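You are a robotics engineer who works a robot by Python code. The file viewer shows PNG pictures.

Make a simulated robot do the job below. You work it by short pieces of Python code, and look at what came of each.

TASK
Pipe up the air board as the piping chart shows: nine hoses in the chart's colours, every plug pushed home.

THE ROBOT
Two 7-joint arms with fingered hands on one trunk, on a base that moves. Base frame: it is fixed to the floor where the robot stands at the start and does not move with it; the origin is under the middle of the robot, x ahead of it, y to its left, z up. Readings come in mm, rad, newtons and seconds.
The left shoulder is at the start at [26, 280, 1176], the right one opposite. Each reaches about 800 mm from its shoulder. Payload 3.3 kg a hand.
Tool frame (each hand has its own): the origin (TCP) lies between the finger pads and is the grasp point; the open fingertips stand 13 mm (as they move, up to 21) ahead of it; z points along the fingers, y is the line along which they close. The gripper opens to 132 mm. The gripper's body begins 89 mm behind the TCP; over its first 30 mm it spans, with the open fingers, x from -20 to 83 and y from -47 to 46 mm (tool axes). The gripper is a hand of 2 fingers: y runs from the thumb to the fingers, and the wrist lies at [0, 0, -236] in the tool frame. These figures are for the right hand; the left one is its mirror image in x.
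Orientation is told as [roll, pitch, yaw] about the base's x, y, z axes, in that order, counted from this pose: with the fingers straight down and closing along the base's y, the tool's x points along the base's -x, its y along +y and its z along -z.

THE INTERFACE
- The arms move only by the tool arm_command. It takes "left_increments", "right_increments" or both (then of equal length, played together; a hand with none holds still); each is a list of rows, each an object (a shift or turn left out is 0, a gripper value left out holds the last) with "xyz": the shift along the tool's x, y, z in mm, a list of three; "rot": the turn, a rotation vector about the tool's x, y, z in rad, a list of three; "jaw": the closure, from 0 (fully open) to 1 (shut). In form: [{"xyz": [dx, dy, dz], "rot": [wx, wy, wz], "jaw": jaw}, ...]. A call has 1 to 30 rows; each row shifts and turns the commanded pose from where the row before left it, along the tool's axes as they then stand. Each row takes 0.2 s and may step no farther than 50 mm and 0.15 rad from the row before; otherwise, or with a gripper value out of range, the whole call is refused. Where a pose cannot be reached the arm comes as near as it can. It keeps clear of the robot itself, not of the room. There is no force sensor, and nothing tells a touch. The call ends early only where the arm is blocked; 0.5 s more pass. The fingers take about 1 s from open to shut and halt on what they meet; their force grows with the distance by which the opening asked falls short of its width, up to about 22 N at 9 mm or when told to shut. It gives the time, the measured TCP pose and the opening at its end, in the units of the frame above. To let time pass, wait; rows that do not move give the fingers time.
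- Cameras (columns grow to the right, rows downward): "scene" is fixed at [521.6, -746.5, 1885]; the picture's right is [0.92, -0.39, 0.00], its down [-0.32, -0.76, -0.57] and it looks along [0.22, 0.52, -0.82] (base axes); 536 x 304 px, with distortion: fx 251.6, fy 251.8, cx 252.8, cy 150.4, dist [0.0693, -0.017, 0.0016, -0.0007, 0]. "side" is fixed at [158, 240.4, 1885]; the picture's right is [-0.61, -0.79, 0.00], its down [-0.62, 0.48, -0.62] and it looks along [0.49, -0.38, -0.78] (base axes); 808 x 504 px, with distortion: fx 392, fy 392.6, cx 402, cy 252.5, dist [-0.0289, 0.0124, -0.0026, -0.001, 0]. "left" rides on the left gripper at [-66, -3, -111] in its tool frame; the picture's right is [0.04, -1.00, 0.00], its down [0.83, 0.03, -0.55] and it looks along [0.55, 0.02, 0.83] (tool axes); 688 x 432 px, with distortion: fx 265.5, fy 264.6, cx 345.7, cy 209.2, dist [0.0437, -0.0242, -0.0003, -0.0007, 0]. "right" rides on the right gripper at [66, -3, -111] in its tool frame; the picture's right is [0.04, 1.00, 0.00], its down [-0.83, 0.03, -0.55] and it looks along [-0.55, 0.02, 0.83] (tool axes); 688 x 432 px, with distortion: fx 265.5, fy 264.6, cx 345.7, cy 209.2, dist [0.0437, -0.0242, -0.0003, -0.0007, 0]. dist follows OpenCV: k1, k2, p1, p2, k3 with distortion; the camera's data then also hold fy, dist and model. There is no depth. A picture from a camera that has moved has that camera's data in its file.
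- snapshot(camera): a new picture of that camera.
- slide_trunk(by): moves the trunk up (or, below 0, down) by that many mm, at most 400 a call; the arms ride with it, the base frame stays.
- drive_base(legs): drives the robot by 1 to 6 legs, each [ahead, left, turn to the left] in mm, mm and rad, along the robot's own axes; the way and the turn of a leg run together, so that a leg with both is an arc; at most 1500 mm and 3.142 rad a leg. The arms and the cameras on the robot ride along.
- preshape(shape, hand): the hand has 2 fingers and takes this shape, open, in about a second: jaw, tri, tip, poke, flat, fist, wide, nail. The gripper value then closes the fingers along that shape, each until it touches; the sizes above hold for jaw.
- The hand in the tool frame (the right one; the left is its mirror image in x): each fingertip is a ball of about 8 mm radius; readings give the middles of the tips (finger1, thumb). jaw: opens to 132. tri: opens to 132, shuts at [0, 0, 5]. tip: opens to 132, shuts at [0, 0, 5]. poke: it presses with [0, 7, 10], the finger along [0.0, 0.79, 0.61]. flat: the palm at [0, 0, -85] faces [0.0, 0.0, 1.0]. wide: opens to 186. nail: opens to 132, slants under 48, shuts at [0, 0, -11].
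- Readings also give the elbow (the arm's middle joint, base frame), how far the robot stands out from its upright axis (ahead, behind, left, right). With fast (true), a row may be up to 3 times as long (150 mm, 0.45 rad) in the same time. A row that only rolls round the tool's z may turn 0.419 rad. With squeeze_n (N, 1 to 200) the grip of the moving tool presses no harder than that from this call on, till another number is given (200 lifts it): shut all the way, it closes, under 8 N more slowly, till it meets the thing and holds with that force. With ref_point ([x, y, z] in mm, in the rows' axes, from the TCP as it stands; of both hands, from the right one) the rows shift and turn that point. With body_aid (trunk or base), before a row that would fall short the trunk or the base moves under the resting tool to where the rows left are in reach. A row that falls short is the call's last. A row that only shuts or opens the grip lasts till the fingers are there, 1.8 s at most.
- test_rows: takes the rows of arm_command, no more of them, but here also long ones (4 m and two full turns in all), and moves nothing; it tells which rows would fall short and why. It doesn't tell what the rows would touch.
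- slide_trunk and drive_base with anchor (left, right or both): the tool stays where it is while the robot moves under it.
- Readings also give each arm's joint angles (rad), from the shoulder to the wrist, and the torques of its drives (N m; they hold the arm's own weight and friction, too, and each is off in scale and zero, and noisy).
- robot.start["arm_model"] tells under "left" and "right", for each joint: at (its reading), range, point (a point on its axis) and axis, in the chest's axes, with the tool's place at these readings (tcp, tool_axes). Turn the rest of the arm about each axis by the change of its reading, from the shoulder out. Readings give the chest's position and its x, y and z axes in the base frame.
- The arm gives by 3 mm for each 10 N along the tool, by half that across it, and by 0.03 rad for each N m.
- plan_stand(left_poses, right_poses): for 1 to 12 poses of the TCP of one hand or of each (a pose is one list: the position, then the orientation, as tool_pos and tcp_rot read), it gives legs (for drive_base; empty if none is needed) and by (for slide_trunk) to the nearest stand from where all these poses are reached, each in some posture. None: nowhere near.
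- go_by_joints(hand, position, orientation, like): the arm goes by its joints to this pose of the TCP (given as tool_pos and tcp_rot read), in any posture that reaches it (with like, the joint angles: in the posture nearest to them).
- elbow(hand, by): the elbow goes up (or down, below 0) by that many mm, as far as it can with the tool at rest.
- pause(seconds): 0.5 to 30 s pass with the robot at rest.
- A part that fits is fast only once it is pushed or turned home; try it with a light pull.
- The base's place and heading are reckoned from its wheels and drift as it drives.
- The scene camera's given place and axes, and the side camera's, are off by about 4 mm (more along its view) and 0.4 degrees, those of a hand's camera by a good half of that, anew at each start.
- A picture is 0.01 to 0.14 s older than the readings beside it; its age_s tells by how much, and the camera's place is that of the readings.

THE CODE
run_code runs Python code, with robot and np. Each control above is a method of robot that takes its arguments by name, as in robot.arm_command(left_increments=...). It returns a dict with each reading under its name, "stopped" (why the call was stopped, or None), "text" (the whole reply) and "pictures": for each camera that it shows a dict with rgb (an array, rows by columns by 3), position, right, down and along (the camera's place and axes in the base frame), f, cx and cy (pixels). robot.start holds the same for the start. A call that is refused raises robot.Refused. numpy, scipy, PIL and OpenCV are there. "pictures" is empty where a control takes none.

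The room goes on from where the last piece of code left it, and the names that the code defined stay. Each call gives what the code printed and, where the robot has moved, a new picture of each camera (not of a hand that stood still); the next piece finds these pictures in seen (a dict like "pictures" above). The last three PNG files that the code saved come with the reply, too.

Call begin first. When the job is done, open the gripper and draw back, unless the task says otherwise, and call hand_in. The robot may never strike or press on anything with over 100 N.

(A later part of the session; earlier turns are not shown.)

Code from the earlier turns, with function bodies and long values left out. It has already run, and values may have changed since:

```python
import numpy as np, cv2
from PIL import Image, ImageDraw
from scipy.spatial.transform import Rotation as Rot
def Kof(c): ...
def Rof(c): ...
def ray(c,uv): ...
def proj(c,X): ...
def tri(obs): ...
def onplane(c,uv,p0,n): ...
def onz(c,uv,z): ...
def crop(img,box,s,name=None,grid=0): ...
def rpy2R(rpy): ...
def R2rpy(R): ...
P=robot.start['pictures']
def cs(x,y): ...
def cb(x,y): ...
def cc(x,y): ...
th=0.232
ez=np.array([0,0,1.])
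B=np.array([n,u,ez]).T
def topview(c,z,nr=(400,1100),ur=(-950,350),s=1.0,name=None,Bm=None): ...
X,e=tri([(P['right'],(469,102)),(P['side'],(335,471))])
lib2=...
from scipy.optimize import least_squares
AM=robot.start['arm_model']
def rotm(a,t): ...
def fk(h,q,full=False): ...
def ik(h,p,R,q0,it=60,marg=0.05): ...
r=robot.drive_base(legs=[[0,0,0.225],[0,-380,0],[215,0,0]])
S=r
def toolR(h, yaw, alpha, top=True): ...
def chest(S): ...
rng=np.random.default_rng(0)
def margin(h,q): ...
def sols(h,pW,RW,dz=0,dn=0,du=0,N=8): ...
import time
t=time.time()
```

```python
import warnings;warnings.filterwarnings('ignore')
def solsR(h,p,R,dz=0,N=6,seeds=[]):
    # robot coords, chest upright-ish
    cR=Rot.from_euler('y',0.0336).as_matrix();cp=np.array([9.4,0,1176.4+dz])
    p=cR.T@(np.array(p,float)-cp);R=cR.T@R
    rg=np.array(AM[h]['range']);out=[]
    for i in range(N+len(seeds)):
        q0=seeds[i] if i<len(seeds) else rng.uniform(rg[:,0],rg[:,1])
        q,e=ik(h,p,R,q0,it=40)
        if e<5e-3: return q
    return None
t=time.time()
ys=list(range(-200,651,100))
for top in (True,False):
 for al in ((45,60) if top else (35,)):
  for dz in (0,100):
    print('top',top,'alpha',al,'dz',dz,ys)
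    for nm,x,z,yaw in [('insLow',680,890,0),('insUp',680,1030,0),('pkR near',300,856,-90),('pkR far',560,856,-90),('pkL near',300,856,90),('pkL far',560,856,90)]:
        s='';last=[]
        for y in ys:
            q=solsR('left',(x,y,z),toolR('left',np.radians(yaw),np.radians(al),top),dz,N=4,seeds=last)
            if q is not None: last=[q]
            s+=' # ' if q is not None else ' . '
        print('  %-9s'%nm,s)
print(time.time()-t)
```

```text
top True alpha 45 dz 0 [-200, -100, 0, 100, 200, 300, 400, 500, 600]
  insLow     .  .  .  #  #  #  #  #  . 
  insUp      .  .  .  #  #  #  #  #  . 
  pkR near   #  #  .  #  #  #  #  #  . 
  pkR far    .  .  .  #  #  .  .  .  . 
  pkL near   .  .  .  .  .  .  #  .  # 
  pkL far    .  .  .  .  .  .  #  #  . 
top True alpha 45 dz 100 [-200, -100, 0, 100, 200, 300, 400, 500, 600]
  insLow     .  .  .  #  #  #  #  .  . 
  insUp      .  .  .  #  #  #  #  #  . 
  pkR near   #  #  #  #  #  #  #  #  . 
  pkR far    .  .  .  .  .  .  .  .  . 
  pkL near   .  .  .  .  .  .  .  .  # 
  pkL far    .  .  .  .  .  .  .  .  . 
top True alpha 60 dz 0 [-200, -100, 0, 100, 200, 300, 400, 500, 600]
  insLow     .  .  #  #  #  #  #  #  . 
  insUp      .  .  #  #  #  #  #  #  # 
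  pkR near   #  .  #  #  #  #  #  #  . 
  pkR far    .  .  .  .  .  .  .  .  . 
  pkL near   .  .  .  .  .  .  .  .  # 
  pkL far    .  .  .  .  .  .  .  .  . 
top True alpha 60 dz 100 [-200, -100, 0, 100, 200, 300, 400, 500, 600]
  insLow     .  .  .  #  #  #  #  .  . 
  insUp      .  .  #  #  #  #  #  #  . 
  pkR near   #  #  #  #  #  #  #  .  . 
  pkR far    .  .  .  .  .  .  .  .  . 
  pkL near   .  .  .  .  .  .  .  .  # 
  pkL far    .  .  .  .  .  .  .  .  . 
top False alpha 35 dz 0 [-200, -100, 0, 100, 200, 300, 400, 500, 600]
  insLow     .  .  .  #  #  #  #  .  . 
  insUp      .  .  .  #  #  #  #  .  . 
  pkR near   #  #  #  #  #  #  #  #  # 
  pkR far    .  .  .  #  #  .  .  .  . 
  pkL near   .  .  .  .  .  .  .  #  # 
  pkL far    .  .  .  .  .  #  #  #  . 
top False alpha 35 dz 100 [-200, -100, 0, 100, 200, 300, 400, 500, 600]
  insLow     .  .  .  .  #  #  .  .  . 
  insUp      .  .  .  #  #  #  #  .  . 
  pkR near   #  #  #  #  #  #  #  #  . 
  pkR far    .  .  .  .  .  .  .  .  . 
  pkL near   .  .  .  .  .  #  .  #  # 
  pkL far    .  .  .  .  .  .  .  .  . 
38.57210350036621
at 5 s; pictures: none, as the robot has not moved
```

```python
def allsols(h,p,R,dz=0,N=25):
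    cR=Rot.from_euler('y',0.0336).as_matrix();cp=np.array([9.4,0,1176.4+dz])
    p=cR.T@(np.array(p,float)-cp);R=cR.T@R
    rg=np.array(AM[h]['range']);out=[]
    for i in range(N):
        q,e=ik(h,p,R,rng.uniform(rg[:,0],rg[:,1]),it=50)
        if e<5e-3: out.append((margin(h,q),q,cR@fk(h,q,True)[2][3]+cp))
    out.sort(key=lambda a:-a[0]);return out
for h,sg in (('left',1),('right',-1)):
  for nm,p,yaw in [('ins',(660,250*sg,900),0),('pk near',(330,150*sg,856),-90*sg),('pk mid',(450,150*sg,856),-90*sg)]:
    o=allsols(h,p,toolR(h,np.radians(yaw),np.radians(50),True),-50)
    print(h,nm)
    for m,q,el in o[:5]: print('   %.2f'%m,q,el.round())
```

```text
left ins
   0.61 [ 0.84  0.21 -0.26  1.39 -0.57 -1.22  2.39] [253. 333. 949.]
   0.50 [ 1.81  0.46 -2.07  1.37 -0.67 -0.43 -2.28] [ 295.  388. 1170.]
   0.47 [ 0.77  0.07 -0.15  1.43 -0.17 -1.28  1.9 ] [243. 297. 931.]
   0.43 [ 0.76  0.03 -0.13  1.43 -0.03 -1.29  1.74] [241. 285. 928.]
   0.35 [ 0.76 -0.05 -0.1   1.42  0.23 -1.28  1.44] [240. 262. 928.]
left pk near
   0.35 [ 1.74  1.04 -2.09  2.08 -0.44  0.34  2.65] [ 194.  520. 1136.]
   0.06 [ 0.68  0.82 -0.49  2.01 -1.4   0.16  2.45] [172. 485. 977.]
left pk mid
   0.43 [ 1.64  0.76 -1.94  1.5  -0.53  0.64  2.57] [ 255.  462. 1126.]
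   0.42 [ 1.65  0.76 -1.95  1.5  -0.52  0.64  2.58] [ 255.  462. 1127.]
   0.26 [ 1.8   0.71 -2.26  1.53 -0.21  0.68  2.74] [ 261.  453. 1155.]
   0.06 [ 1.12  0.63 -0.85  1.28 -1.41  0.27  2.1 ] [ 254.  435. 1027.]
   0.05 [ 1.11  0.63 -0.84  1.28 -1.42  0.26  2.1 ] [ 254.  434. 1026.]
right ins
   0.49 [ 1.82  0.46 -2.08  1.37 -0.66 -0.43 -2.27] [ 295. -387. 1172.]
   0.40 [ 0.76  0.   -0.12  1.43  0.06 -1.29  1.63] [ 241. -277.  928.]
   0.40 [ 0.76 -0.   -0.12  1.43  0.07 -1.29  1.63] [ 240. -276.  928.]
   0.26 [ 0.78 -0.14 -0.04  1.4   0.47 -1.25  1.14] [ 242. -238.  934.]
   0.22 [ 1.94  0.37 -2.35  1.39 -0.54 -0.34 -2.09] [ 296. -366. 1201.]
right pk near
   0.45 [ 1.17  1.07 -1.29  2.06 -0.86  0.28  2.56] [ 178. -523. 1065.]
   0.08 [-1.07  2.3   0.49  2.09 -0.01  0.35  2.75] [ 219. -489. 1197.]
   0.05 [-1.1   2.26  0.56  2.09 -0.08  0.35  2.74] [ 214. -496. 1188.]
   0.05 [-1.1   2.26  0.56  2.09 -0.08  0.35  2.74] [ 214. -496. 1188.]
right pk mid
   0.21 [ 1.84  0.68 -2.36  1.53 -0.11  0.68  2.8 ] [ 263. -448. 1163.]
   0.10 [ 1.88  0.65 -2.47  1.53  0.01  0.69  2.87] [ 266. -441. 1172.]
   0.09 [ 1.88  0.65 -2.47  1.53  0.02  0.69  2.87] [ 266. -441. 1172.]
at 5 s; pictures: none, as the robot has not moved
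```

```python
lib3=r'''
LOG=[]
def upd(r):
    global S
    S={**S,**{k:v for k,v in r.items() if k!='pictures'}}
    if r.get('stopped'): print('STOPPED:',r['stopped'])
    return r
def pose(h):
    return B.T@np.array(S[h+'_tool_pos']),B.T@rpy2R(S[h+'_tcp_rot'])
def rows_to(p0,R0_,p1,R1,step=40,rstep=0.12,nmin=1):
    rv=Rot.from_matrix(R0_.T@R1).as_rotvec();d=np.array(p1,float)-p0
    N=max(nmin,int(np.ceil(np.linalg.norm(d)/step)),int(np.ceil(np.linalg.norm(rv)/rstep)))
    rows=[];R=R0_
    for i in range(N):
        rows.append({'xyz':[float(a) for a in R.T@d/N],'rot':[float(a) for a in rv/N]});R=R@Rot.from_rotvec(rv/N).as_matrix()
    return rows
def path_rows(h,wps,step=40,rstep=0.12):
    p,R=pose(h);rows=[]
    for w in wps:
        p1=p if w[0] is None else np.array(w[0],float);R1=R if w[1] is None else w[1]
        rows+=rows_to(p,R,p1,R1,w[2] if len(w)>2 else step,rstep);p,R=p1,R1
    return rows
def send(h,rows,**kw):
    r=None
    for i in range(0,len(rows),30):
        r=upd(robot.arm_command(**{h+'_increments':rows[i:i+30]},**kw))
        if r.get('stopped'): break
    return r
def test(h,wps,**k):
    rows=path_rows(h,wps,**k)
    if len(rows)>30: rows=path_rows(h,wps,step=100,rstep=0.3)
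    return robot.test_rows(**{h+'_increments':rows})
def err(h,p,R):
    p0,R0_=pose(h);return np.array(p)-p0,Rot.from_matrix(R@R0_.T).as_rotvec()
def go(h,wps,step=40,rstep=0.12,fine=0,**kw):
    r=send(h,path_rows(h,wps,step,rstep),**kw)
    if r.get('stopped'): return r
    for i in range(fine):
        e,w=err(h,wps[-1][0],wps[-1][1])
        if np.linalg.norm(e)<0.4 and np.linalg.norm(w)<0.006: break
        if np.linalg.norm(e)>15: print('large error',e);break
        r=send(h,path_rows(h,[wps[-1][:2]]),**kw)
    return r
def st(h):
    p,R=pose(h);z=R[:,2]
    print(h,'p',p.round(1),'yaw %.1f alpha %.1f roll %.1f'%(np.degrees(np.arctan2(z[1],z[0])),np.degrees(np.arccos(-z[2])),np.degrees(np.arcsin(R[2,1]))),'w',S[h+'_gripper_width'],'q',np.array(S[h+'_joint angles']),'elb',(B.T@np.array(S[h+'_elbow'])).round())
def TR(h,yaw,al,top=False): return toolR(h,np.radians(yaw),np.radians(al),top)
def toW(c):
    c=dict(c)
    for k in ('position','right','down','along'): c[k]=B.T@np.array(c[k])
    return c
def snap(cam):
    r=upd(robot.snapshot(camera=cam));c=toW(r['pictures'][cam])
    if cam in('left','right'): c['tp'],c['tR']=pose(cam)
    c['cam']=cam;c['base']=S['robot x, y, heading'];LOG.append(c);c['id']=len(LOG)-1
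    return c
def baseW():
    x,y,hd=S['robot x, y, heading'];return np.r_[(B.T@np.array([x,y,0]))[:2],hd-th]
'''
open('lib3.py','w').write(lib3);exec(lib3)
st('left');st('right');print(baseW())
wr=[((730,-600,1020),TR('right',0,40))]
print(test('right',wr)['text'])
pl,Rl=pose('left')
for sg in (1,-1):
    print(robot.test_rows(left_increments=[{'rot':[0,0,sg*np.pi/10]}]*10)['text'])
```

```text
left p [ 477.8 -276.4 1214.2] yaw 179.8 alpha 0.3 roll 0.0 w 131.9 q [ 2.87  0.08 -1.9   1.58 -1.46  1.26 -1.8 ] elb [ 338. -107. 1454.]
right p [ 582.5 -559.7 1206.9] yaw 153.3 alpha 0.1 roll 0.1 w 131.6 q [ 2.78 -0.06 -2.46  1.25 -1.46  1.37  0.78] elb [ 372. -627. 1433.]
[ 215.33 -380.3    -0.  ]
every row is in reach
right fingertips at the last pose, as now bent (base frame): [[834.0, -344.0, 1017.0], [868.0, -488.0, 1017.0]]
left hand would fall short: row 5, 6, 7, 8, 9, 10 (row 5: joint 1, 7 at its end (1 is at the shoulder); short by 2.0 mm and 0.175 rad; another posture of the arm reaches the last pose; with body_aid the robot looks for a place from which the rows are in reach)
left fingertips at the last pose, as now bent (base frame): [[544.0, -231.0, 1210.0], [510.0, -86.0, 1210.0]]
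every row is in reach
left fingertips at the last pose, as now bent (base frame): [[544.0, -231.0, 1210.0], [510.0, -86.0, 1210.0]]
at 5 s; pictures: scene, side
```

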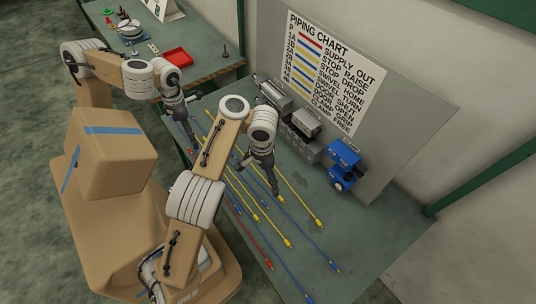

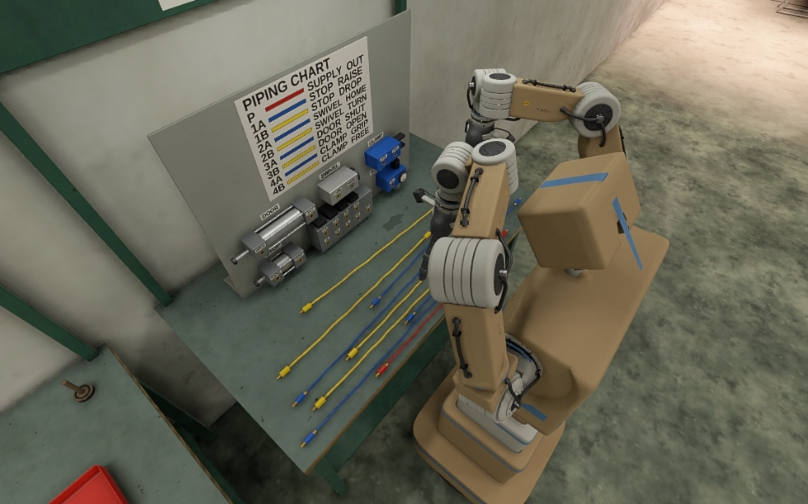

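```python
go('right',wr,fine=1)
send('left',[{'rot':[0,0,-np.pi/10]}]*10)
wl=[((730,-160,1020),TR('left',0,40))]
t_=test('left',wl);print(t_['text'])
if 'every row' in t_['text']: go('left',wl,fine=1)
st('left');st('right')
cl=snap('left');cr=snap('right')
def up(c,s=2,name=None): 
    im=Image.fromarray(c['rgb'][::-1,::-1]);im=im.resize((int(im.width*s),int(im.height*s)),Image.BICUBIC)
    if name: im.save(name)
    return im
up(cl,2,'a.png');up(cr,2,'b.png')
```

```text
every row is in reach
left fingertips at the last pose, as now bent (base frame): [[768.0, -61.0, 1016.0], [735.0, 84.0, 1016.0]]
left p [ 731.  -161.7 1019.8] yaw -0.5 alpha 40.1 roll 0.3 w 131.9 q [ 2.3   0.47 -2.18  2.01 -1.01 -0.25  1.48] elb [ 462.    8. 1336.]
right p [ 729.2 -600.1 1020.3] yaw 0.4 alpha 39.8 roll 0.3 w 131.6 q [ 2.3   0.45 -2.17  2.   -1.01 -0.23  1.48] elb [ 457. -770. 1339.]
at 16 s; pictures: scene, right, left, side, a.png, b.png
```

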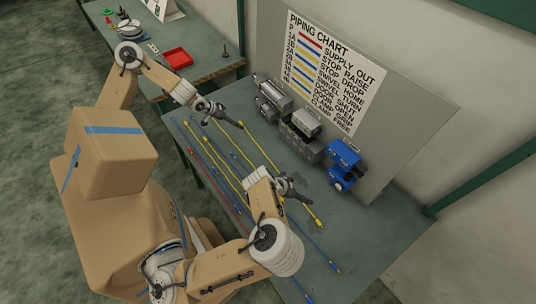

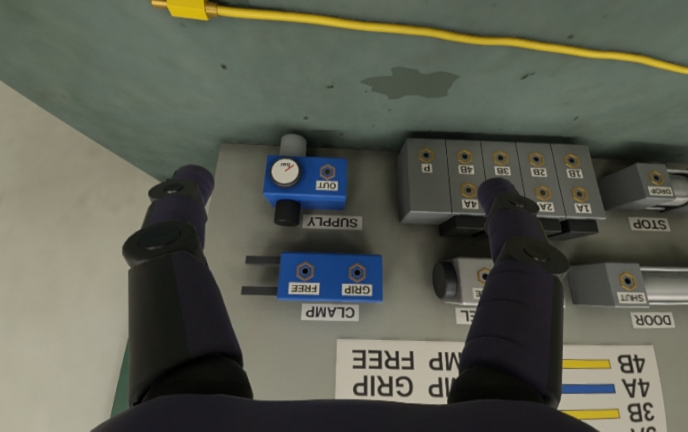

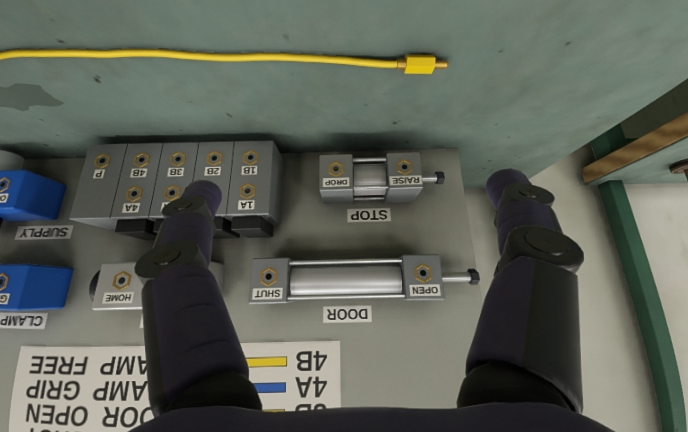

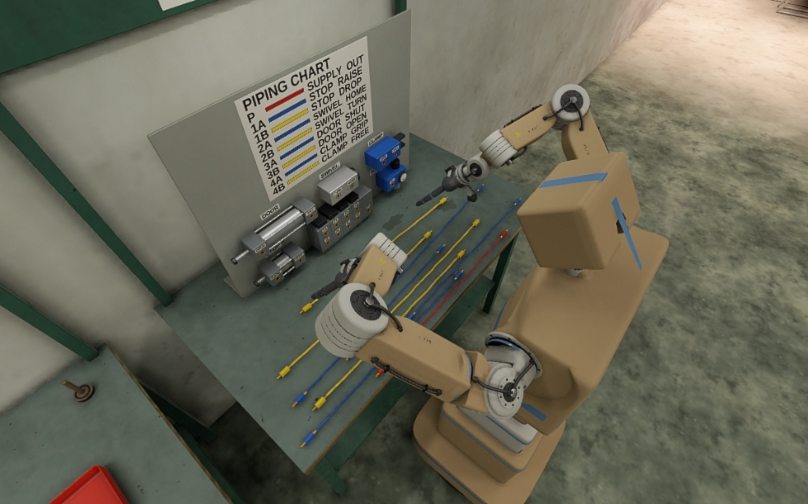

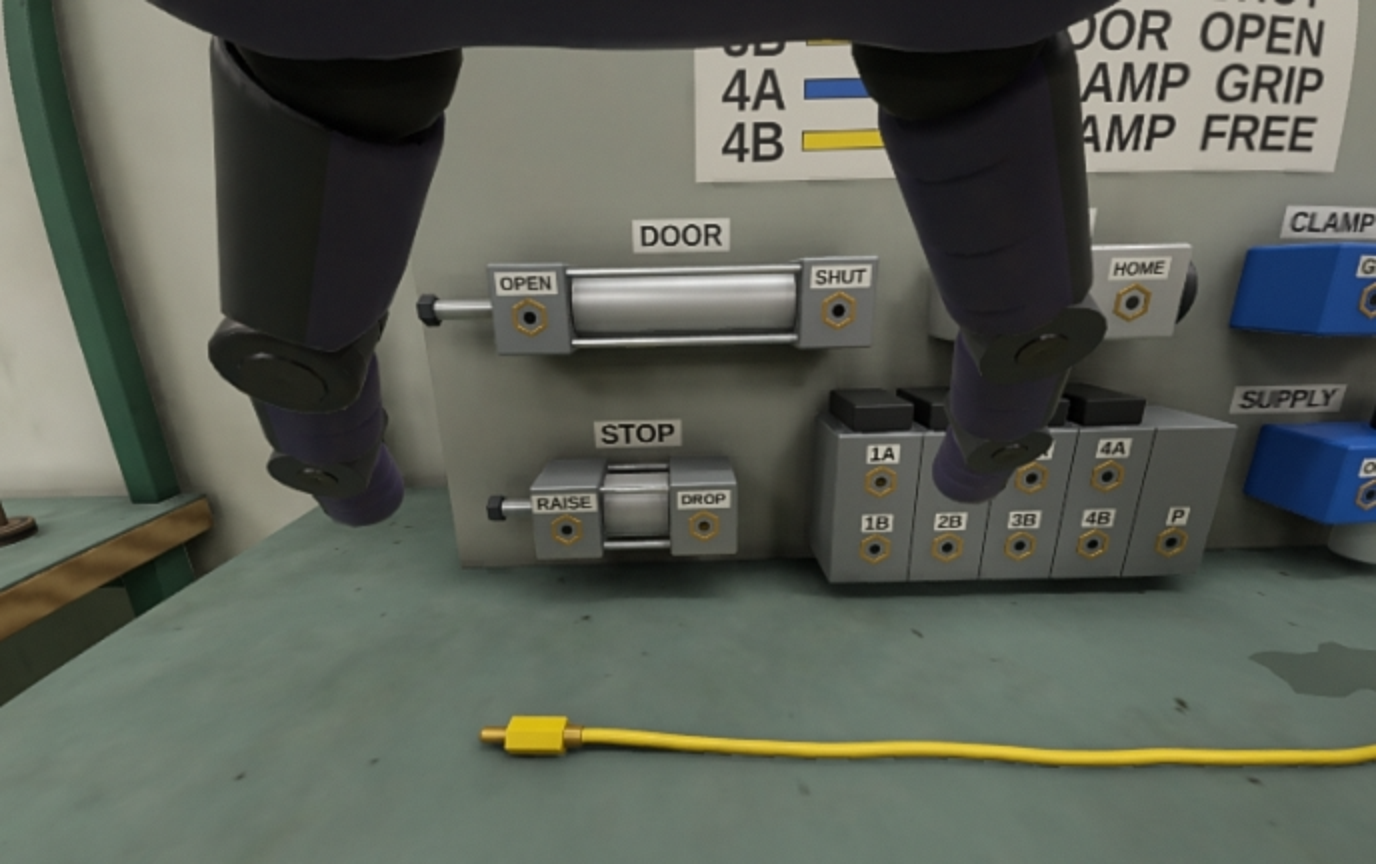

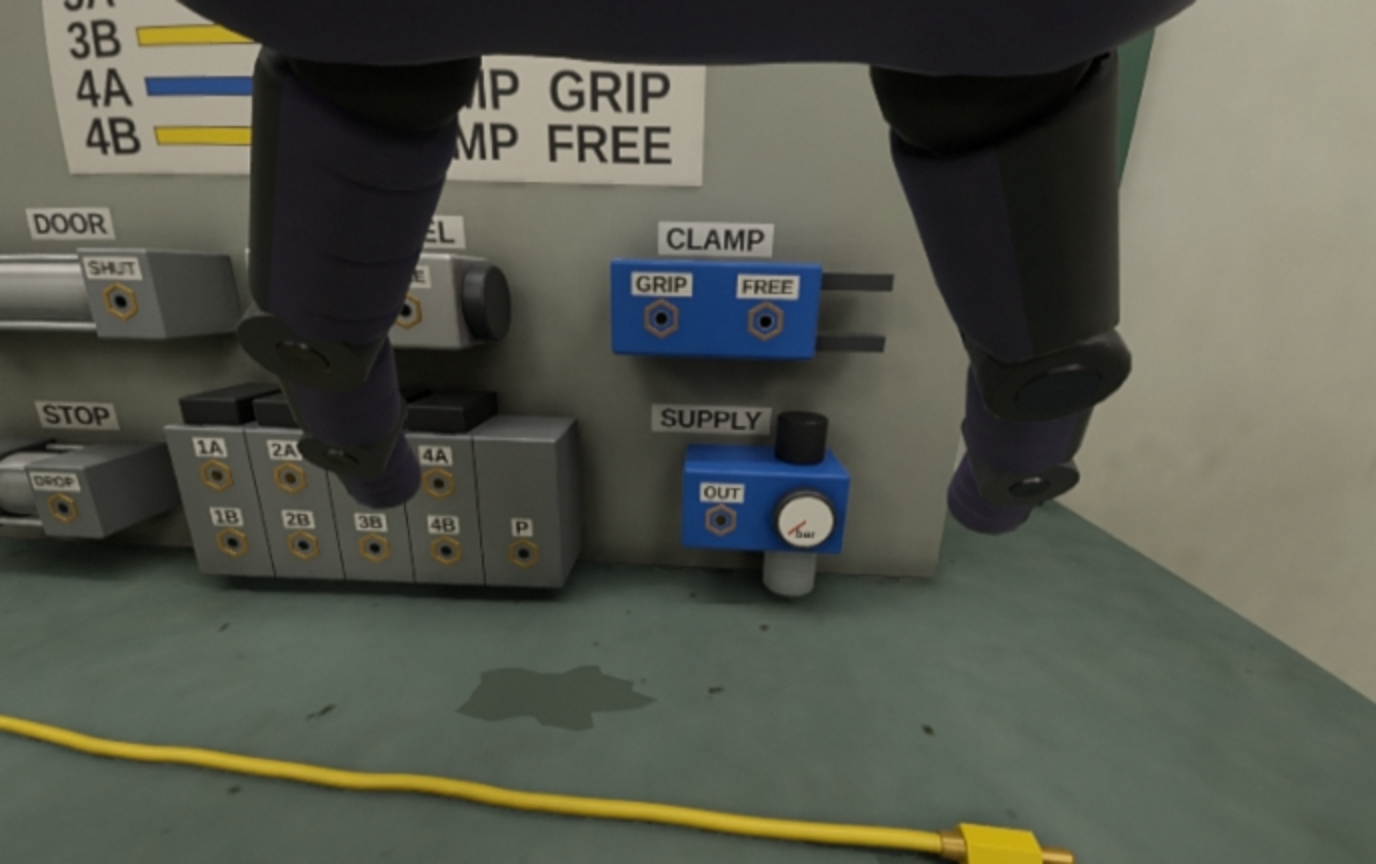

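```python
CAL={'left':[cl],'right':[cr]}
def TRr(h,yaw,al,roll=0):
    R=TR(h,yaw,al);return R@Rot.from_euler('z',np.radians(roll)).as_matrix()
pl_=[((830,-640,1000),0,45,0),((830,-620,930),0,40,0),((810,-540,950),25,45,0),((830,-480,930),10,45,0),((820,-470,1040),20,50,0),((780,-560,1000),10,55,25),((780,-620,980),-10,45,-25),((760,-650,1020),30,35,0)]
for h in ('right','left'):
    sg=1 if h=='right' else -1
    for p,yw,al,ro in pl_:
        p=np.array(p,float)
        if h=='left': p[1]=-760-p[1]
        w=[(p,TRr(h,yw*sg,al,ro*sg))]
        t_=test(h,w)
        if 'every row' not in t_['text']: print(h,p,t_['text'][:200]);continue
        go(h,w);robot.pause(seconds=0.5)
        CAL[h].append(snap(h))
    st(h)
def mont(ims,nc,name):
    w=max(i.width for i in ims);hh=max(i.height for i in ims);nr=(len(ims)+nc-1)//nc
    M=Image.new('RGB',(w*nc,hh*nr))
    for k,i in enumerate(ims): M.paste(i,((k%nc)*w,(k//nc)*hh))
    M.save(name)
mont([up(c,0.7) for c in CAL['right']],3,'a.png');mont([up(c,0.7) for c in CAL['left']],3,'b.png')
```

```text
right p [ 759.  -648.7 1020.1] yaw 30.5 alpha 35.4 roll 0.4 w 131.7 q [ 2.16  0.79 -2.06  1.69 -0.85  0.14  0.46] elb [ 435. -849. 1280.]
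left p [ 759.3 -109.3 1019.5] yaw -30.0 alpha 35.5 roll -0.1 w 131.9 q [ 2.17  0.82 -2.08  1.7  -0.85  0.13  0.44] elb [ 432.   92. 1282.]
at 46 s; pictures: scene, right, left, side, a.png, b.png
```

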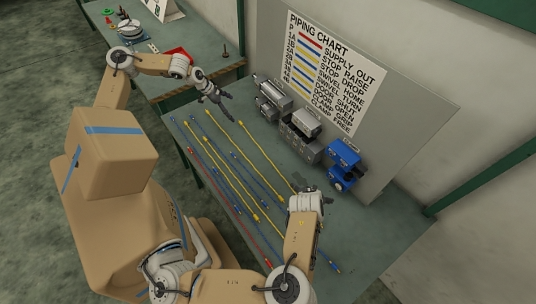

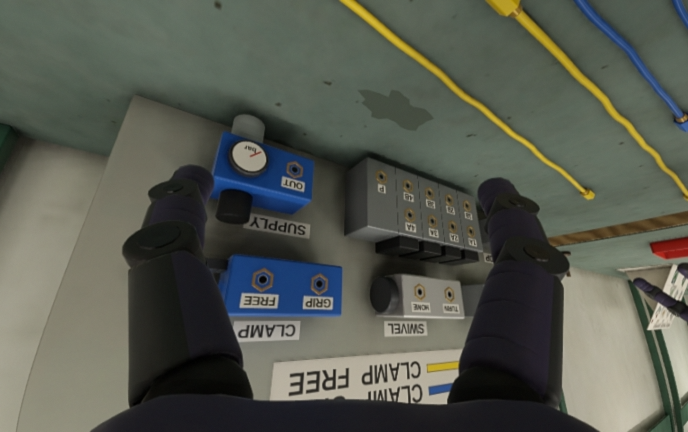

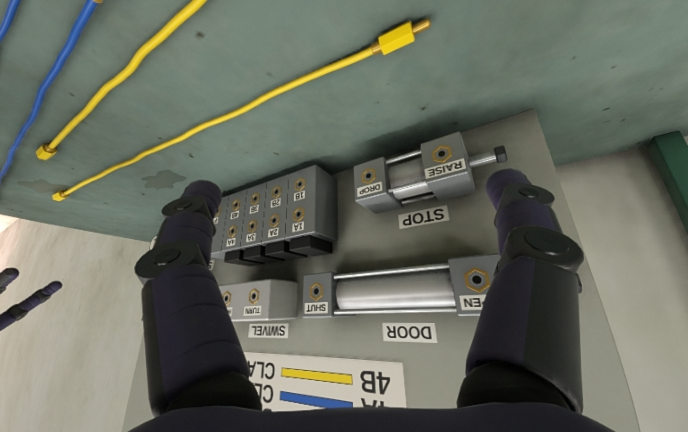

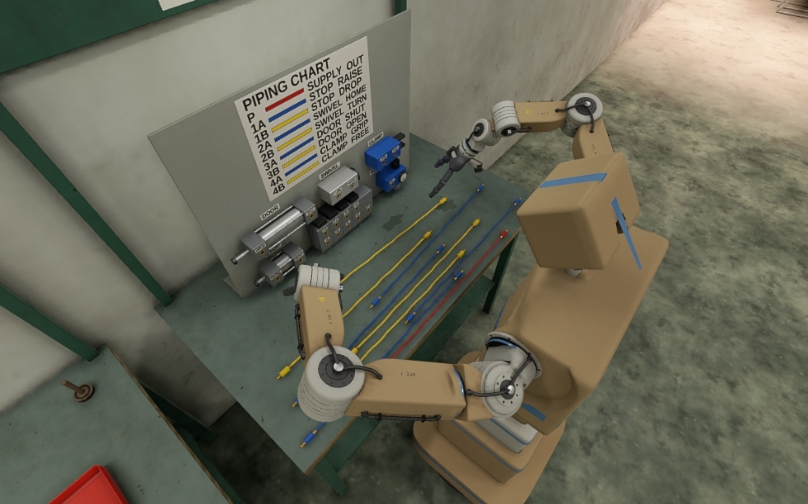

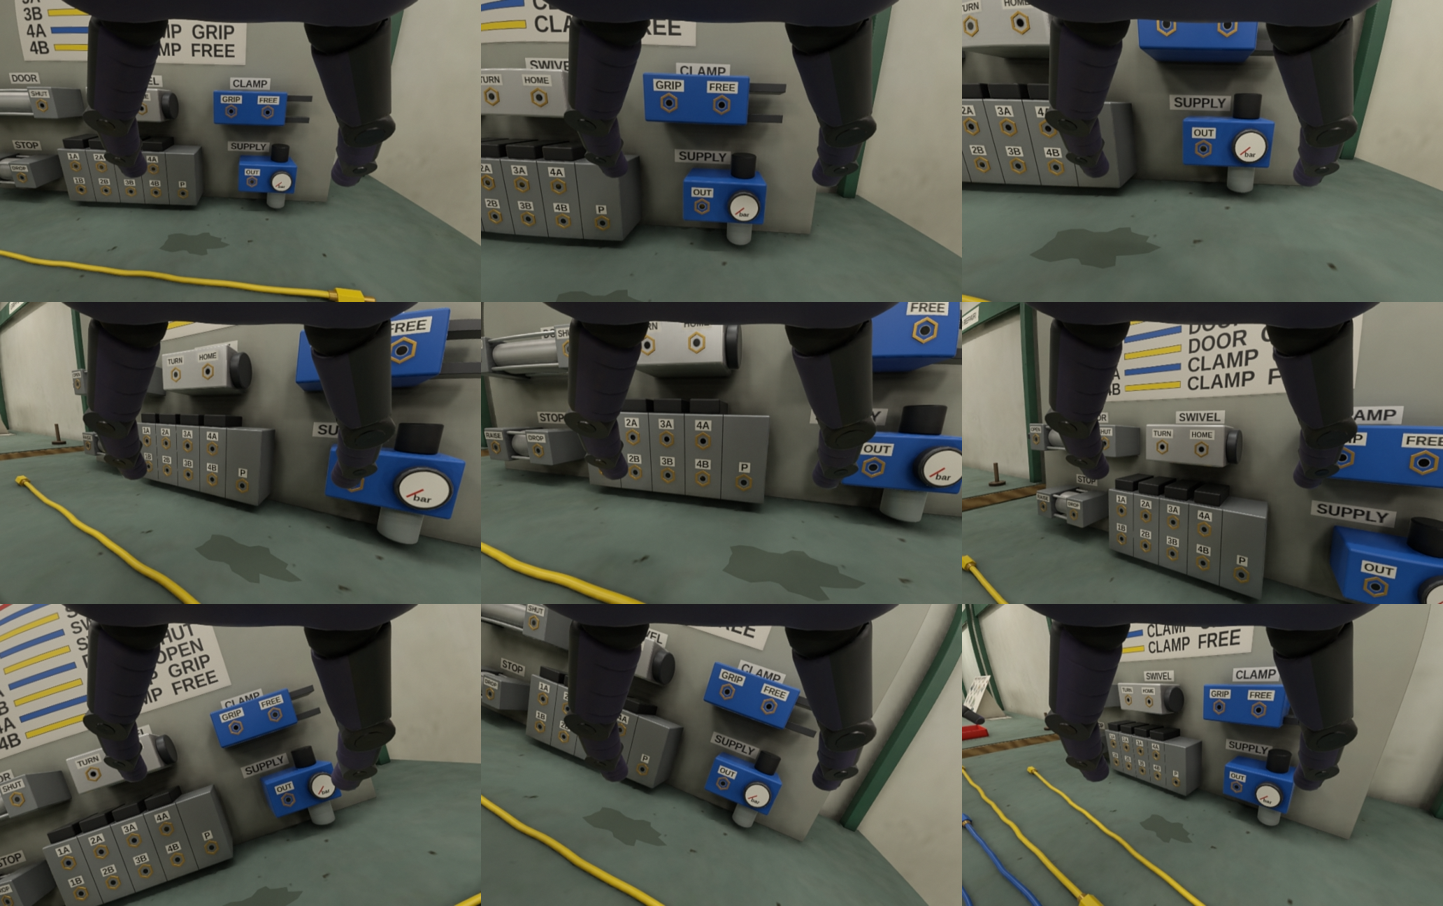

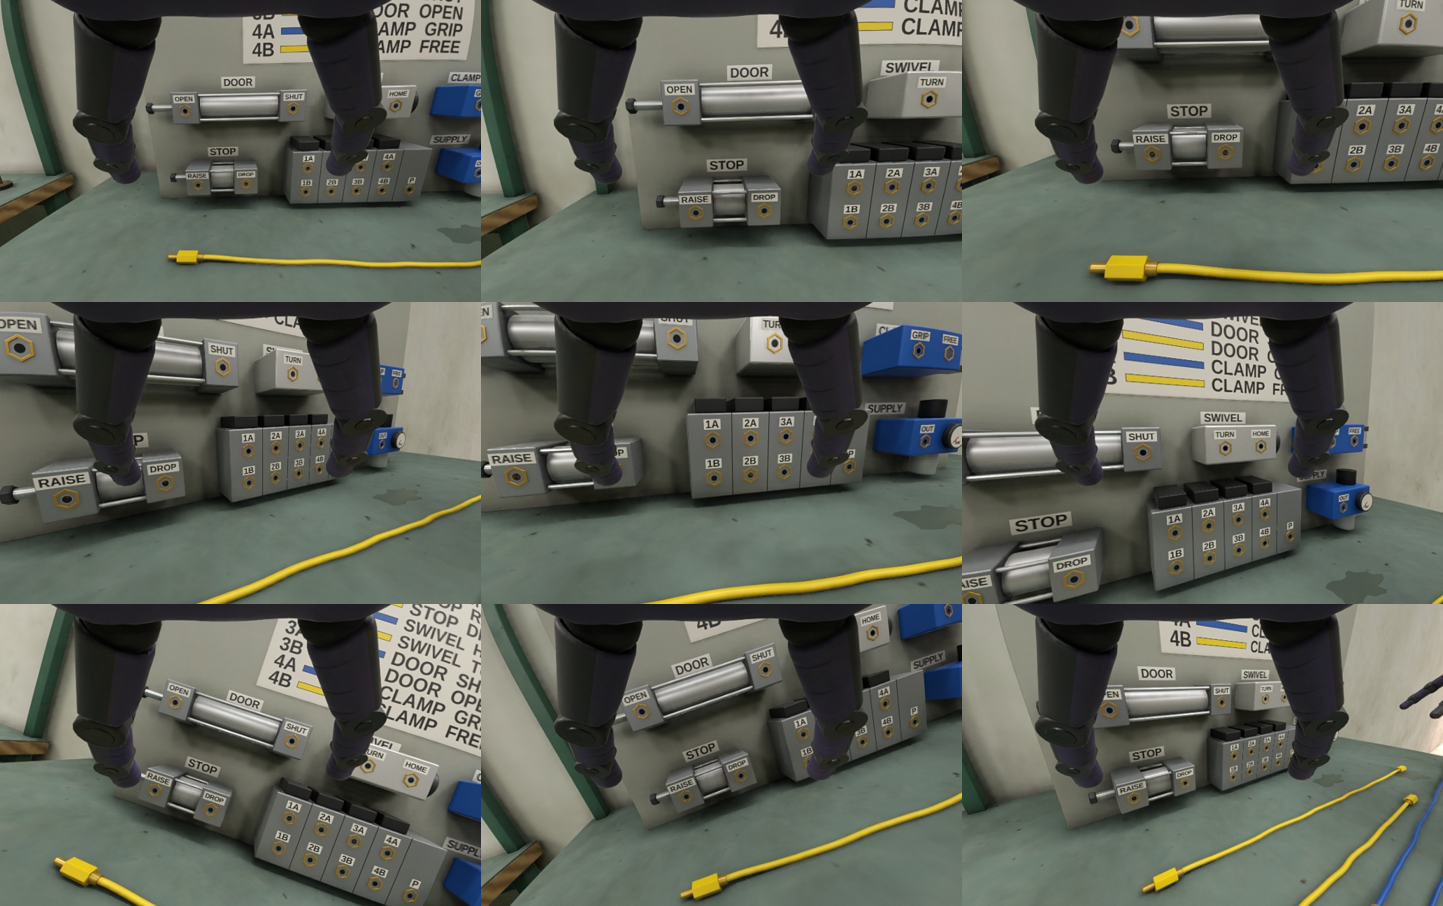

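```python
def remapX(c,X):
    sh=X.shape[:-1];X=X.reshape(-1,3)
    Xc=(X-c['position'])@Rof(c)
    x=Xc[:,0]/Xc[:,2];y=Xc[:,1]/Xc[:,2];r2=x*x+y*y;k1,k2,p1,p2,k3=c['dist']
    f=1+k1*r2+k2*r2*r2
    xd=x*f+2*p1*x*y+p2*(r2+2*x*x);yd=y*f+p1*(r2+2*y*y)+2*p2*x*y
    mx=xd*c['f']+c['cx'];my=yd*c['fy']+c['cy']
    bad=(Xc[:,2]<=0)|(r2>3.2);mx[bad]=-10
    return cv2.remap(c['rgb'],mx.reshape(sh).astype('f'),my.reshape(sh).astype('f'),cv2.INTER_CUBIC)
def patch(c,p,e1,e2,half,s):
    hx,hy=(half,half) if np.isscalar(half) else half
    a=np.arange(-int(hx*s),int(hx*s)+1)/s;b=np.arange(-int(hy*s),int(hy*s)+1)/s
    A_,B_=np.meshgrid(a,b)
    return remapX(c,np.array(p,float)+A_[...,None]*np.array(e1,float)+B_[...,None]*np.array(e2,float))
def uv2(x,y): return (687-(x/2-.25),431-(y/2-.25))
init={'OPEN':(cl,529,317),'SHUT':(cl,838,310),'HOME':(cl,1132,302),'RAISE':(cl,566,529),'DROP':(cl,704,526),'1A':(cl,880,482),'1B':(cl,875,548),'2B':(cl,947,547),'3B':(cl,1019,545),'4B':(cl,1093,543),'P':(cl,1171,541),'4A':(cl,1107,476),'3A':(cl,1031,478),'2A':(cr,290,477),'GRIP':(cr,661,318),'FREE':(cr,765,321),'OUT':(cr,720,519)}
PORT={k:onplane(c,uv2(x,y),[922,0,0],[1,0,0]) for k,(c,x,y) in init.items()}
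PORT['TURN']=onplane(CAL['left'][-1],(254,297),[922,0,0],[1,0,0])
for k,v in PORT.items(): print(k,v)
c=CAL['left'][2];p=proj(c,[812,-86,856]);print(p)
i1=crop(c['rgb'],(int(p[0])-70,int(p[1])-40,int(p[0])+70,int(p[1])+40),5).rotate(180)
c=CAL['left'][8];p=proj(c,[812,-86,856])
i2=crop(c['rgb'],(int(p[0])-70,int(p[1])-40,int(p[0])+70,int(p[1])+40),5).rotate(180)
c=CAL['left'][3];i3=Image.fromarray(patch(c,PORT['RAISE'],[0,-1,0],[0,0,-1],(35,20),10))
c=CAL['right'][4];i4=Image.fromarray(patch(c,PORT['P'],[0,-1,0],[0,0,-1],(35,20),10))
mont([i1,i2,i3,i4],2,'a.png')
```

```text
OPEN [ 922.    -79.83 1046.78]
SHUT [ 922.   -256.09 1046.34]
HOME [ 922.   -424.38 1045.79]
RAISE [922.   -89.36 914.38]
DROP [ 922.   -177.65  913.13]
1A [ 922.   -289.16  939.77]
1B [ 922.   -289.52  893.56]
2B [ 922.   -336.64  892.79]
3B [ 922.   -383.58  892.76]
4B [ 922.   -431.88  892.66]
P [ 922.   -483.29  892.34]
4A [ 922.   -431.72  939.34]
3A [ 922.  -384.   939.5]
2A [ 922.   -343.77  937.4 ]
GRIP [ 922.   -579.6  1043.68]
FREE [ 922.   -639.5  1043.46]
OUT [ 922.   -619.19  918.02]
TURN [ 922.   -359.83 1049.18]
[461.32  37.3 ]
at 46 s; pictures: a.png
```

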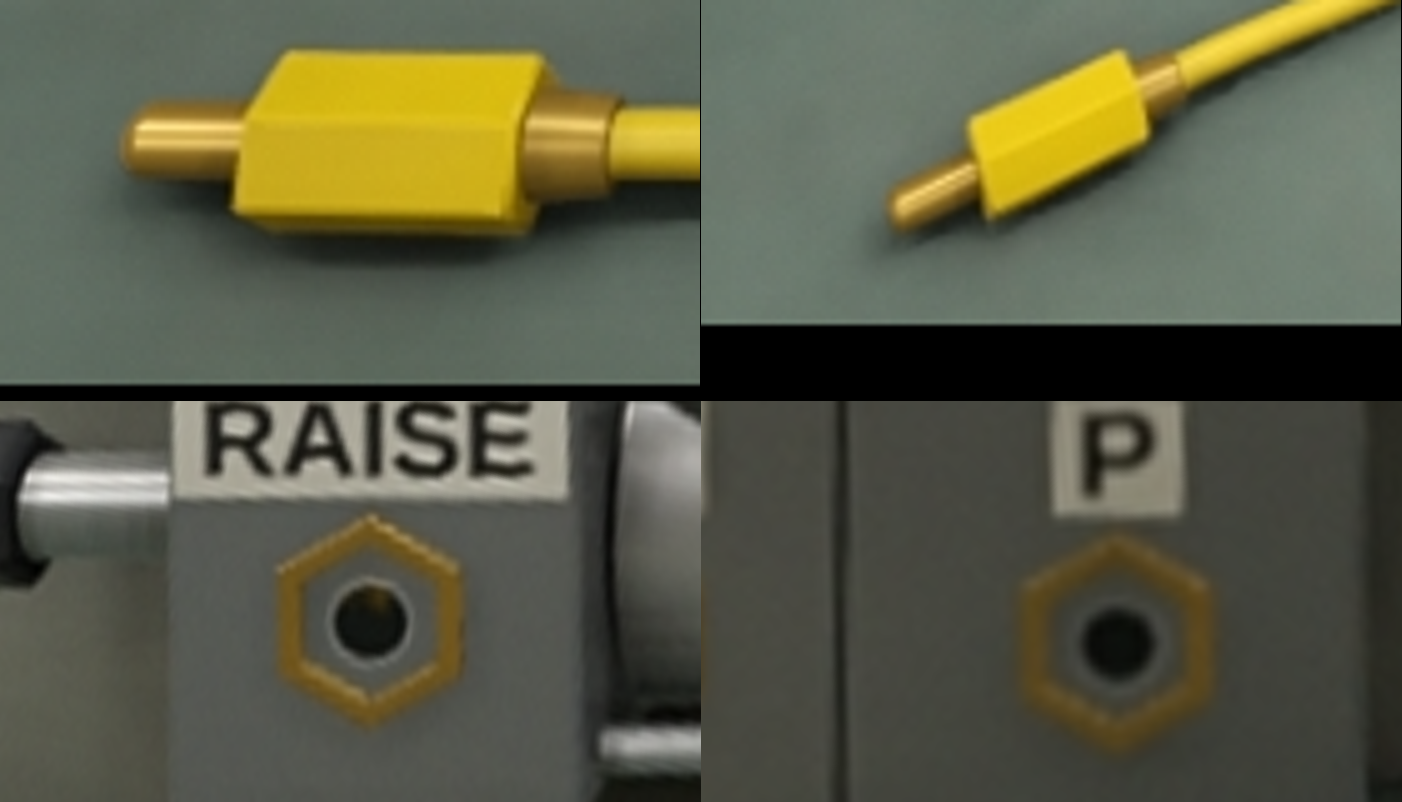

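```python
SS=6
def hexd(x,y): # distance measure, flats left/right
    return np.maximum(np.abs(x),np.maximum(np.abs(.5*x+.866*y),np.abs(.5*x-.866*y)))
a=np.arange(-12*SS,12*SS+1)/SS;TX,TY=np.meshgrid(a,a)
Tring=cv2.GaussianBlur(((hexd(TX,TY)>7.3)&(hexd(TX,TY)<9.4)).astype('f'),(0,0),0.6*SS)
a=np.arange(-6*SS,6*SS+1)/SS;TX2,TY2=np.meshgrid(a,a)
Tdisc=cv2.GaussianBlur((np.hypot(TX2,TY2)>3.7).astype('f'),(0,0),0.5*SS)
def peak(M):
    j,i=np.unravel_index(M.argmax(),M.shape)
    if not(0<i<M.shape[1]-1 and 0<j<M.shape[0]-1): return None,0
    dx=.5*(M[j,i-1]-M[j,i+1])/(M[j,i-1]-2*M[j,i]+M[j,i+1]);dy=.5*(M[j-1,i]-M[j+1,i])/(M[j-1,i]-2*M[j,i]+M[j+1,i])
    return np.array([i+dx-(M.shape[1]-1)/2,j+dy-(M.shape[0]-1)/2])/SS,float(M[j,i])
def findport(c,p,rad=10):
    uv=proj(c,p)
    if not(8<uv[0]<680 and 8<uv[1]<424) or (np.array(p)-c['position'])@c['along']<30: return None
    im=patch(c,p,[0,-1,0],[0,0,-1],12+rad,SS).astype('f')
    f=im[...,0]-im[...,2]
    d,sc=peak(cv2.matchTemplate(f,Tring,cv2.TM_CCOEFF_NORMED))
    if d is None: return None
    p1=np.array(p)+[0,-d[0],-d[1]]
    im=patch(c,p1,[0,-1,0],[0,0,-1],8,SS).astype('f')
    d2,sc2=peak(cv2.matchTemplate(im.mean(2),Tdisc,cv2.TM_CCOEFF_NORMED))
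    if d2 is None: return None
    p2=p1+[0,-d2[0],-d2[1]]
    return dict(ring=proj(c,p1),hole=proj(c,p2),sc=sc,sc2=sc2,p=p2,pr=p1,d2=d2)
OBS=[]
for h in CAL:
    for c in CAL[h]:
        for k,p in PORT.items():
            f=findport(c,p)
            if f and f['sc']>0.6 and f['sc2']>0.8: OBS.append((c,k,f))
print(len(OBS))
for k in PORT:
    o=[(c,f['hole']) for c,kk,f in OBS if kk==k];X,e=tri(o);X2,e2=tri([(c,f['ring']) for c,kk,f in OBS if kk==k]);print(k,len(o),X,X2-X,np.round(e,1))
for h in CAL:
    for c in CAL[h][:4]:
        print(h,c['tR'].T@(c['position']-c['tp']),Rot.from_matrix(c['tR'].T@Rof(c)).as_rotvec()*57.3)
```

```text
205
OPEN 7 [ 930.28  -78.04 1046.58] [-0.32  0.03  0.21] [0.4 0.2 1.9 2.2 1.4 1.5 0.8]
SHUT 9 [ 927.49 -257.63 1045.75] [-0.18  0.01  0.21] [0.2 0.6 2.5 0.9 1.4 1.7 1.3 1.6 1.9]
HOME 10 [ 926.61 -428.09 1044.68] [-0.1   0.04  0.26] [0.7 1.8 0.8 2.5 2.7 2.1 1.  1.5 1.4 0.6]
RAISE 8 [929.27 -88.13 910.88] [-0.12 -0.    0.22] [0.3 0.6 0.5 2.2 1.6 1.4 1.2 1.2]
DROP 11 [ 928.58 -177.97  909.7 ] [-0.11 -0.01  0.25] [0.4 0.5 0.9 0.7 2.5 0.6 2.  1.6 2.  2.2 1.9]
1A 12 [ 927.61 -291.79  937.36] [-0.12  0.02  0.21] [0.3 1.3 0.6 2.2 2.1 0.8 1.7 1.5 1.8 1.6 2.  1.6]
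1B 10 [ 927.83 -291.82  889.23] [-0.1   0.    0.28] [0.5 1.1 0.9 1.9 2.4 0.6 1.3 1.9 2.3 1.8]
2B 16 [ 927.03 -340.02  888.7 ] [-0.07  0.04  0.25] [0.9 1.3 2.1 1.3 2.3 3.  0.4 1.7 1.4 3.3 0.1 1.4 1.9 1.7 1.2 0.9]
3B 17 [ 926.85 -388.16  888.72] [-0.17 -0.02  0.21] [1.  1.3 2.2 1.2 2.2 2.9 0.7 2.1 1.6 1.6 3.7 0.2 1.7 2.1 2.1 1.3 1. ]
4B 16 [ 926.44 -436.38  888.42] [-0.19  0.01  0.27] [1.  1.6 2.4 1.3 3.  0.8 2.2 1.6 1.5 3.6 0.1 1.6 2.1 2.1 1.1 1. ]
P 13 [ 926.27 -488.59  887.64] [-0.07  0.04  0.23] [1.2 2.8 3.  0.7 2.5 1.1 3.3 1.3 1.8 1.9 0.6 1.2 0.9]
4A 14 [ 926.73 -436.17  936.29] [-0.16  0.    0.24] [0.9 1.3 2.5 0.3 2.2 1.6 1.2 3.4 0.5 1.4 1.7 1.9 1.  0.9]
3A 15 [ 926.82 -388.12  936.83] [-0.2   0.03  0.25] [0.7 1.6 2.6 1.  2.4 2.5 0.7 1.5 3.5 0.2 1.5 1.9 1.9 1.3 1. ]
2A 14 [ 926.82 -340.    936.64] [-0.11  0.05  0.23] [1.6 2.6 1.3 2.8 2.9 0.4 1.3 2.9 0.8 1.1 1.7 1.4 1.1 0.7]
GRIP 7 [ 924.99 -579.2  1044.55] [-0.23  0.    0.12] [3.  2.  1.  2.3 0.7 1.9 0.7]
FREE 9 [ 925.62 -639.94 1043.69] [-0.14  0.    0.11] [2.  0.4 1.9 0.9 3.5 1.9 0.6 1.1 0.7]
OUT 10 [ 924.88 -619.61  917.37] [-0.15  0.06  0.12] [3.1 3.3 0.9 2.7 0.9 2.2 1.6 0.3 1.  0.7]
TURN 7 [ 924.93 -366.45 1045.82] [-0.07  0.02  0.24] [1.3 1.5 0.8 1.1 1.2 2.1 1.1]
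left [ -66.77   -3.08 -110.1 ] [-26.48  25.75 -84.96]
left [ -67.3    -0.67 -112.23] [-26.92  25.68 -85.  ]
left [ -65.33   -2.19 -112.33] [-26.56  25.64 -85.06]
left [ -65.9    -3.52 -109.91] [-26.99  25.68 -85.12]
right [  67.14   -1.82 -110.52] [-26.61 -25.67  84.83]
right [  68.36   -1.18 -110.73] [-26.85 -25.86  84.91]
right [  67.18   -4.48 -110.37] [-26.73 -25.6   84.95]
right [  65.54   -2.53 -110.92] [-26.86 -25.38  85.06]
at 46 s; pictures: none, as the robot has not moved
```

```python
names=list(PORT)
def nomcam(h):
    sg=1 if h=='right' else -1
    Rs=Rot.from_matrix([c['tR'].T@Rof(c) for c in CAL[h]]).mean().as_matrix()
    ps=np.mean([c['tR'].T@(c['position']-c['tp']) for c in CAL[h]],0)
    return ps,Rs
NOM={h:nomcam(h) for h in CAL};print(NOM)
def setpose(c,p,R):
    c=dict(c);c['position']=p;c['right'],c['down'],c['along']=R.T;return c
def corr(c,x,mode):
    if mode=='cam': p,R=c['position'],Rof(c)
    else: ps,Rs=NOM[c['cam']];p,R=c['tp']+c['tR']@ps,c['tR']@Rs
    return setpose(c,p+R@x[:3],R@Rot.from_rotvec(x[3:6]/1000).as_matrix())
cams={}
for c,k,f in OBS: cams.setdefault(c['id'],[c,[],[]]);cams[c['id']][1].append(names.index(k));cams[c['id']][2].append(f['hole'])
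def res(x,mode):
    X=x[12:].reshape(-1,3);out=[]
    for c,ks,uv in cams.values():
        cc_=corr(c,x[:6] if c['cam']=='left' else x[6:12],mode)
        out.append((proj(cc_,X[ks])-np.array(uv)).ravel())
    return np.concatenate(out)
x0=np.r_[np.zeros(12),np.array([PORT[k] for k in names]).ravel()]
for mode in('cam','tool'):
    s=least_squares(res,x0,args=(mode,));print(mode,np.sqrt(np.mean(s.fun**2)),s.x[:12])
    if mode=='cam': xc=s.x;print(dict(zip(names,s.x[12:].reshape(-1,3))))
```

```text
{'left': (array([ -65.86,   -2.96, -110.72]), array([[ 0.04,  0.83,  0.55],
       [-1.  ,  0.03,  0.02],
       [ 0.  , -0.55,  0.83]])), 'right': (array([  66.61,   -2.35, -110.69]), array([[ 0.04, -0.83, -0.55],
       [ 1.  ,  0.03,  0.02],
       [ 0.  , -0.55,  0.83]]))}
cam 0.56387224784597 [-4.47  0.42  0.39  2.56 -0.64 -1.81  0.54  2.68 -0.25  0.17 -3.35 -2.01]
{'OPEN': array([ 929.92,  -82.41, 1045.98]), 'SHUT': array([ 925.92, -261.68, 1045.73]), 'HOME': array([ 924.18, -430.12, 1045.84]), 'RAISE': array([927.9 , -92.9 , 910.49]), 'DROP': array([ 926.5 , -182.33,  910.72]), '1A': array([ 925.42, -295.43,  938.52]), '1B': array([ 925.38, -295.49,  890.9 ]), '2B': array([ 924.84, -343.17,  890.87]), '3B': array([ 924.51, -390.74,  890.85]), '4B': array([ 924.06, -438.36,  890.76]), 'P': array([ 923.72, -489.94,  890.49]), '4A': array([ 924.24, -438.21,  938.36]), '3A': array([ 924.45, -390.81,  938.59]), '2A': array([ 924.83, -343.17,  938.59]), 'GRIP': array([ 922.65, -579.79, 1045.98]), 'FREE': array([ 922.64, -639.43, 1046.06]), 'OUT': array([ 922.53, -619.74,  920.49]), 'TURN': array([ 923.9 , -370.45, 1045.74])}
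tool 0.8220188002575808 [-4.07  2.89 -1.75 10.52  2.2  -1.95 -0.05  3.43  0.54  3.23 -2.96 -3.51]
at 46 s; pictures: none, as the robot has not moved
```

```python
ids=list(cams)
def res2(x,detail=False):
    X=x[12:66].reshape(-1,3);out=[];det=[]
    for j,i in enumerate(ids):
        c,ks,uv=cams[i];m=x[:6] if c['cam']=='left' else x[6:12]
        c1=corr(c,m,'cam');c2=corr(c,m,'tool');d=x[66+6*j:72+6*j]
        p=c1['position']+d[:3];R=Rot.from_rotvec(d[3:]/1000).as_matrix()@Rof(c1)
        ct=setpose(c,p,R)
        out.append((proj(ct,X[ks])-np.array(uv)).ravel()/0.12)
        e2=np.r_[p-c2['position'],Rot.from_matrix(R@Rof(c2).T).as_rotvec()*1000]
        out.append(d/[.7,.7,.7,2,2,2]);out.append(e2/[1,1,1,3,3,3]);det.append((c['cam'],d,e2,np.sqrt(np.mean((out[-3]*.12)**2))))
    out.append(x[:12]/[2.5,2.5,2.5,5,5,5,2.5,2.5,2.5,5,5,5])
    return det if detail else np.concatenate(out)
s=least_squares(res2,np.r_[xc,np.zeros(6*len(ids))],loss='soft_l1');x2=s.x
print(x2[:12])
for k,v in zip(names,x2[12:66].reshape(-1,3)): print(k,v)
for d in res2(x2,True): print(d[0],d[1],d[2],'%.2f'%d[3])
```

```text
[-2.94  0.78  0.01  2.72 -0.38 -0.69 -0.36  2.28  0.63 -0.58 -1.01 -0.98]
OPEN [ 928.97  -81.09 1046.38]
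SHUT [ 927.1  -260.7  1046.14]
HOME [ 925.27 -430.4  1045.92]
RAISE [928.92 -90.95 910.6 ]
DROP [ 927.97 -180.76  910.46]
1A [ 926.76 -294.57  938.28]
1B [ 926.78 -294.5   890.34]
2B [ 926.23 -342.42  890.3 ]
3B [ 925.84 -390.31  890.25]
4B [ 925.33 -438.21  890.18]
P [ 924.71 -490.12  890.16]
4A [ 925.28 -438.26  938.11]
3A [ 925.84 -390.38  938.16]
2A [ 926.23 -342.47  938.21]
GRIP [ 923.8  -580.03 1045.8 ]
FREE [ 922.99 -639.87 1045.74]
OUT [ 923.4  -619.87  920.  ]
TURN [ 925.83 -370.53 1045.95]
left [-0.23  0.45  0.53 -0.23  0.45 -1.02] [-0.53  0.56 -0.53  2.43  1.32  2.27] 0.04
left [0.5  0.1  0.04 1.   0.29 0.62] [-1.59 -2.2   0.09 -0.56 -2.84 -0.2 ] 0.04
left [ 0.64  0.25 -0.88  0.72 -1.25 -0.65] [-0.   -0.51  0.7   0.85  0.08  1.78] 0.07
left [ 0.02  0.32  0.76  1.84  0.13 -0.1 ] [ 0.73  0.61  0.17 -3.29 -1.54 -0.55] 0.04
left [ 0.41 -0.73 -1.31  0.16 -1.44  0.96] [-0.61  0.84  0.59 -0.83 -1.01 -3.26] 0.05
left [-1.2  -0.59  0.2  -1.07  0.48 -0.44] [ 0.12 -0.58 -0.45  0.12  1.24  0.04] 0.04
left [-0.71  0.25  0.38 -1.1  -0.5   0.3 ] [ 1.2   0.16  0.49  1.24  2.03 -3.27] 0.04
left [-0.31  0.05  0.24 -1.05  2.21 -0.38] [ 0.19  0.37 -0.69 -1.17  1.03  0.37] 0.04
left [-0.19 -0.49 -0.74 -0.   -0.02  0.81] [ 0.42  0.03 -0.61  1.48 -0.05  1.5 ] 0.05
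right [ 0.66  0.33  0.18  0.8   0.57 -0.9 ] [ 0.37  0.86 -0.29 -1.22  0.73 -1.19] 0.06
right [ 0.74 -0.9   0.55  0.01 -0.25  0.14] [-0.54  0.26 -0.66  0.23 -4.79 -0.86] 0.06
right [ 0.25  0.64 -0.51 -1.21  1.35  1.08] [ 0.01 -1.49 -1.14 -0.26  1.04  1.35] 0.08
right [-0.62 -0.68  0.44 -0.92 -1.16 -1.15] [-0.01 -0.59  1.35  2.45  1.53  1.87] 0.05
right [-0.03 -0.02  0.01  1.13 -1.32 -0.24] [ 0.33 -0.3   0.04 -0.66  0.74  1.8 ] 0.05
right [-0.11 -0.44  0.15 -0.73  0.76 -1.45] [-0.51 -0.52  1.1   1.15  0.17 -0.59] 0.04
right [-0.02  0.93 -0.48  0.94 -1.3  -0.13] [-0.14  0.35  0.47 -4.34 -0.06  1.85] 0.04
right [-0.3  -0.06  0.22 -0.88 -0.2   1.84] [-0.16  1.44 -0.33  1.65  0.16 -2.5 ] 0.02
right [ 0.1   0.09 -0.24  0.58  0.77  0.58] [ 0.78 -0.01 -0.96 -0.79 -0.25 -2.04] 0.05
at 46 s; pictures: none, as the robot has not moved
```

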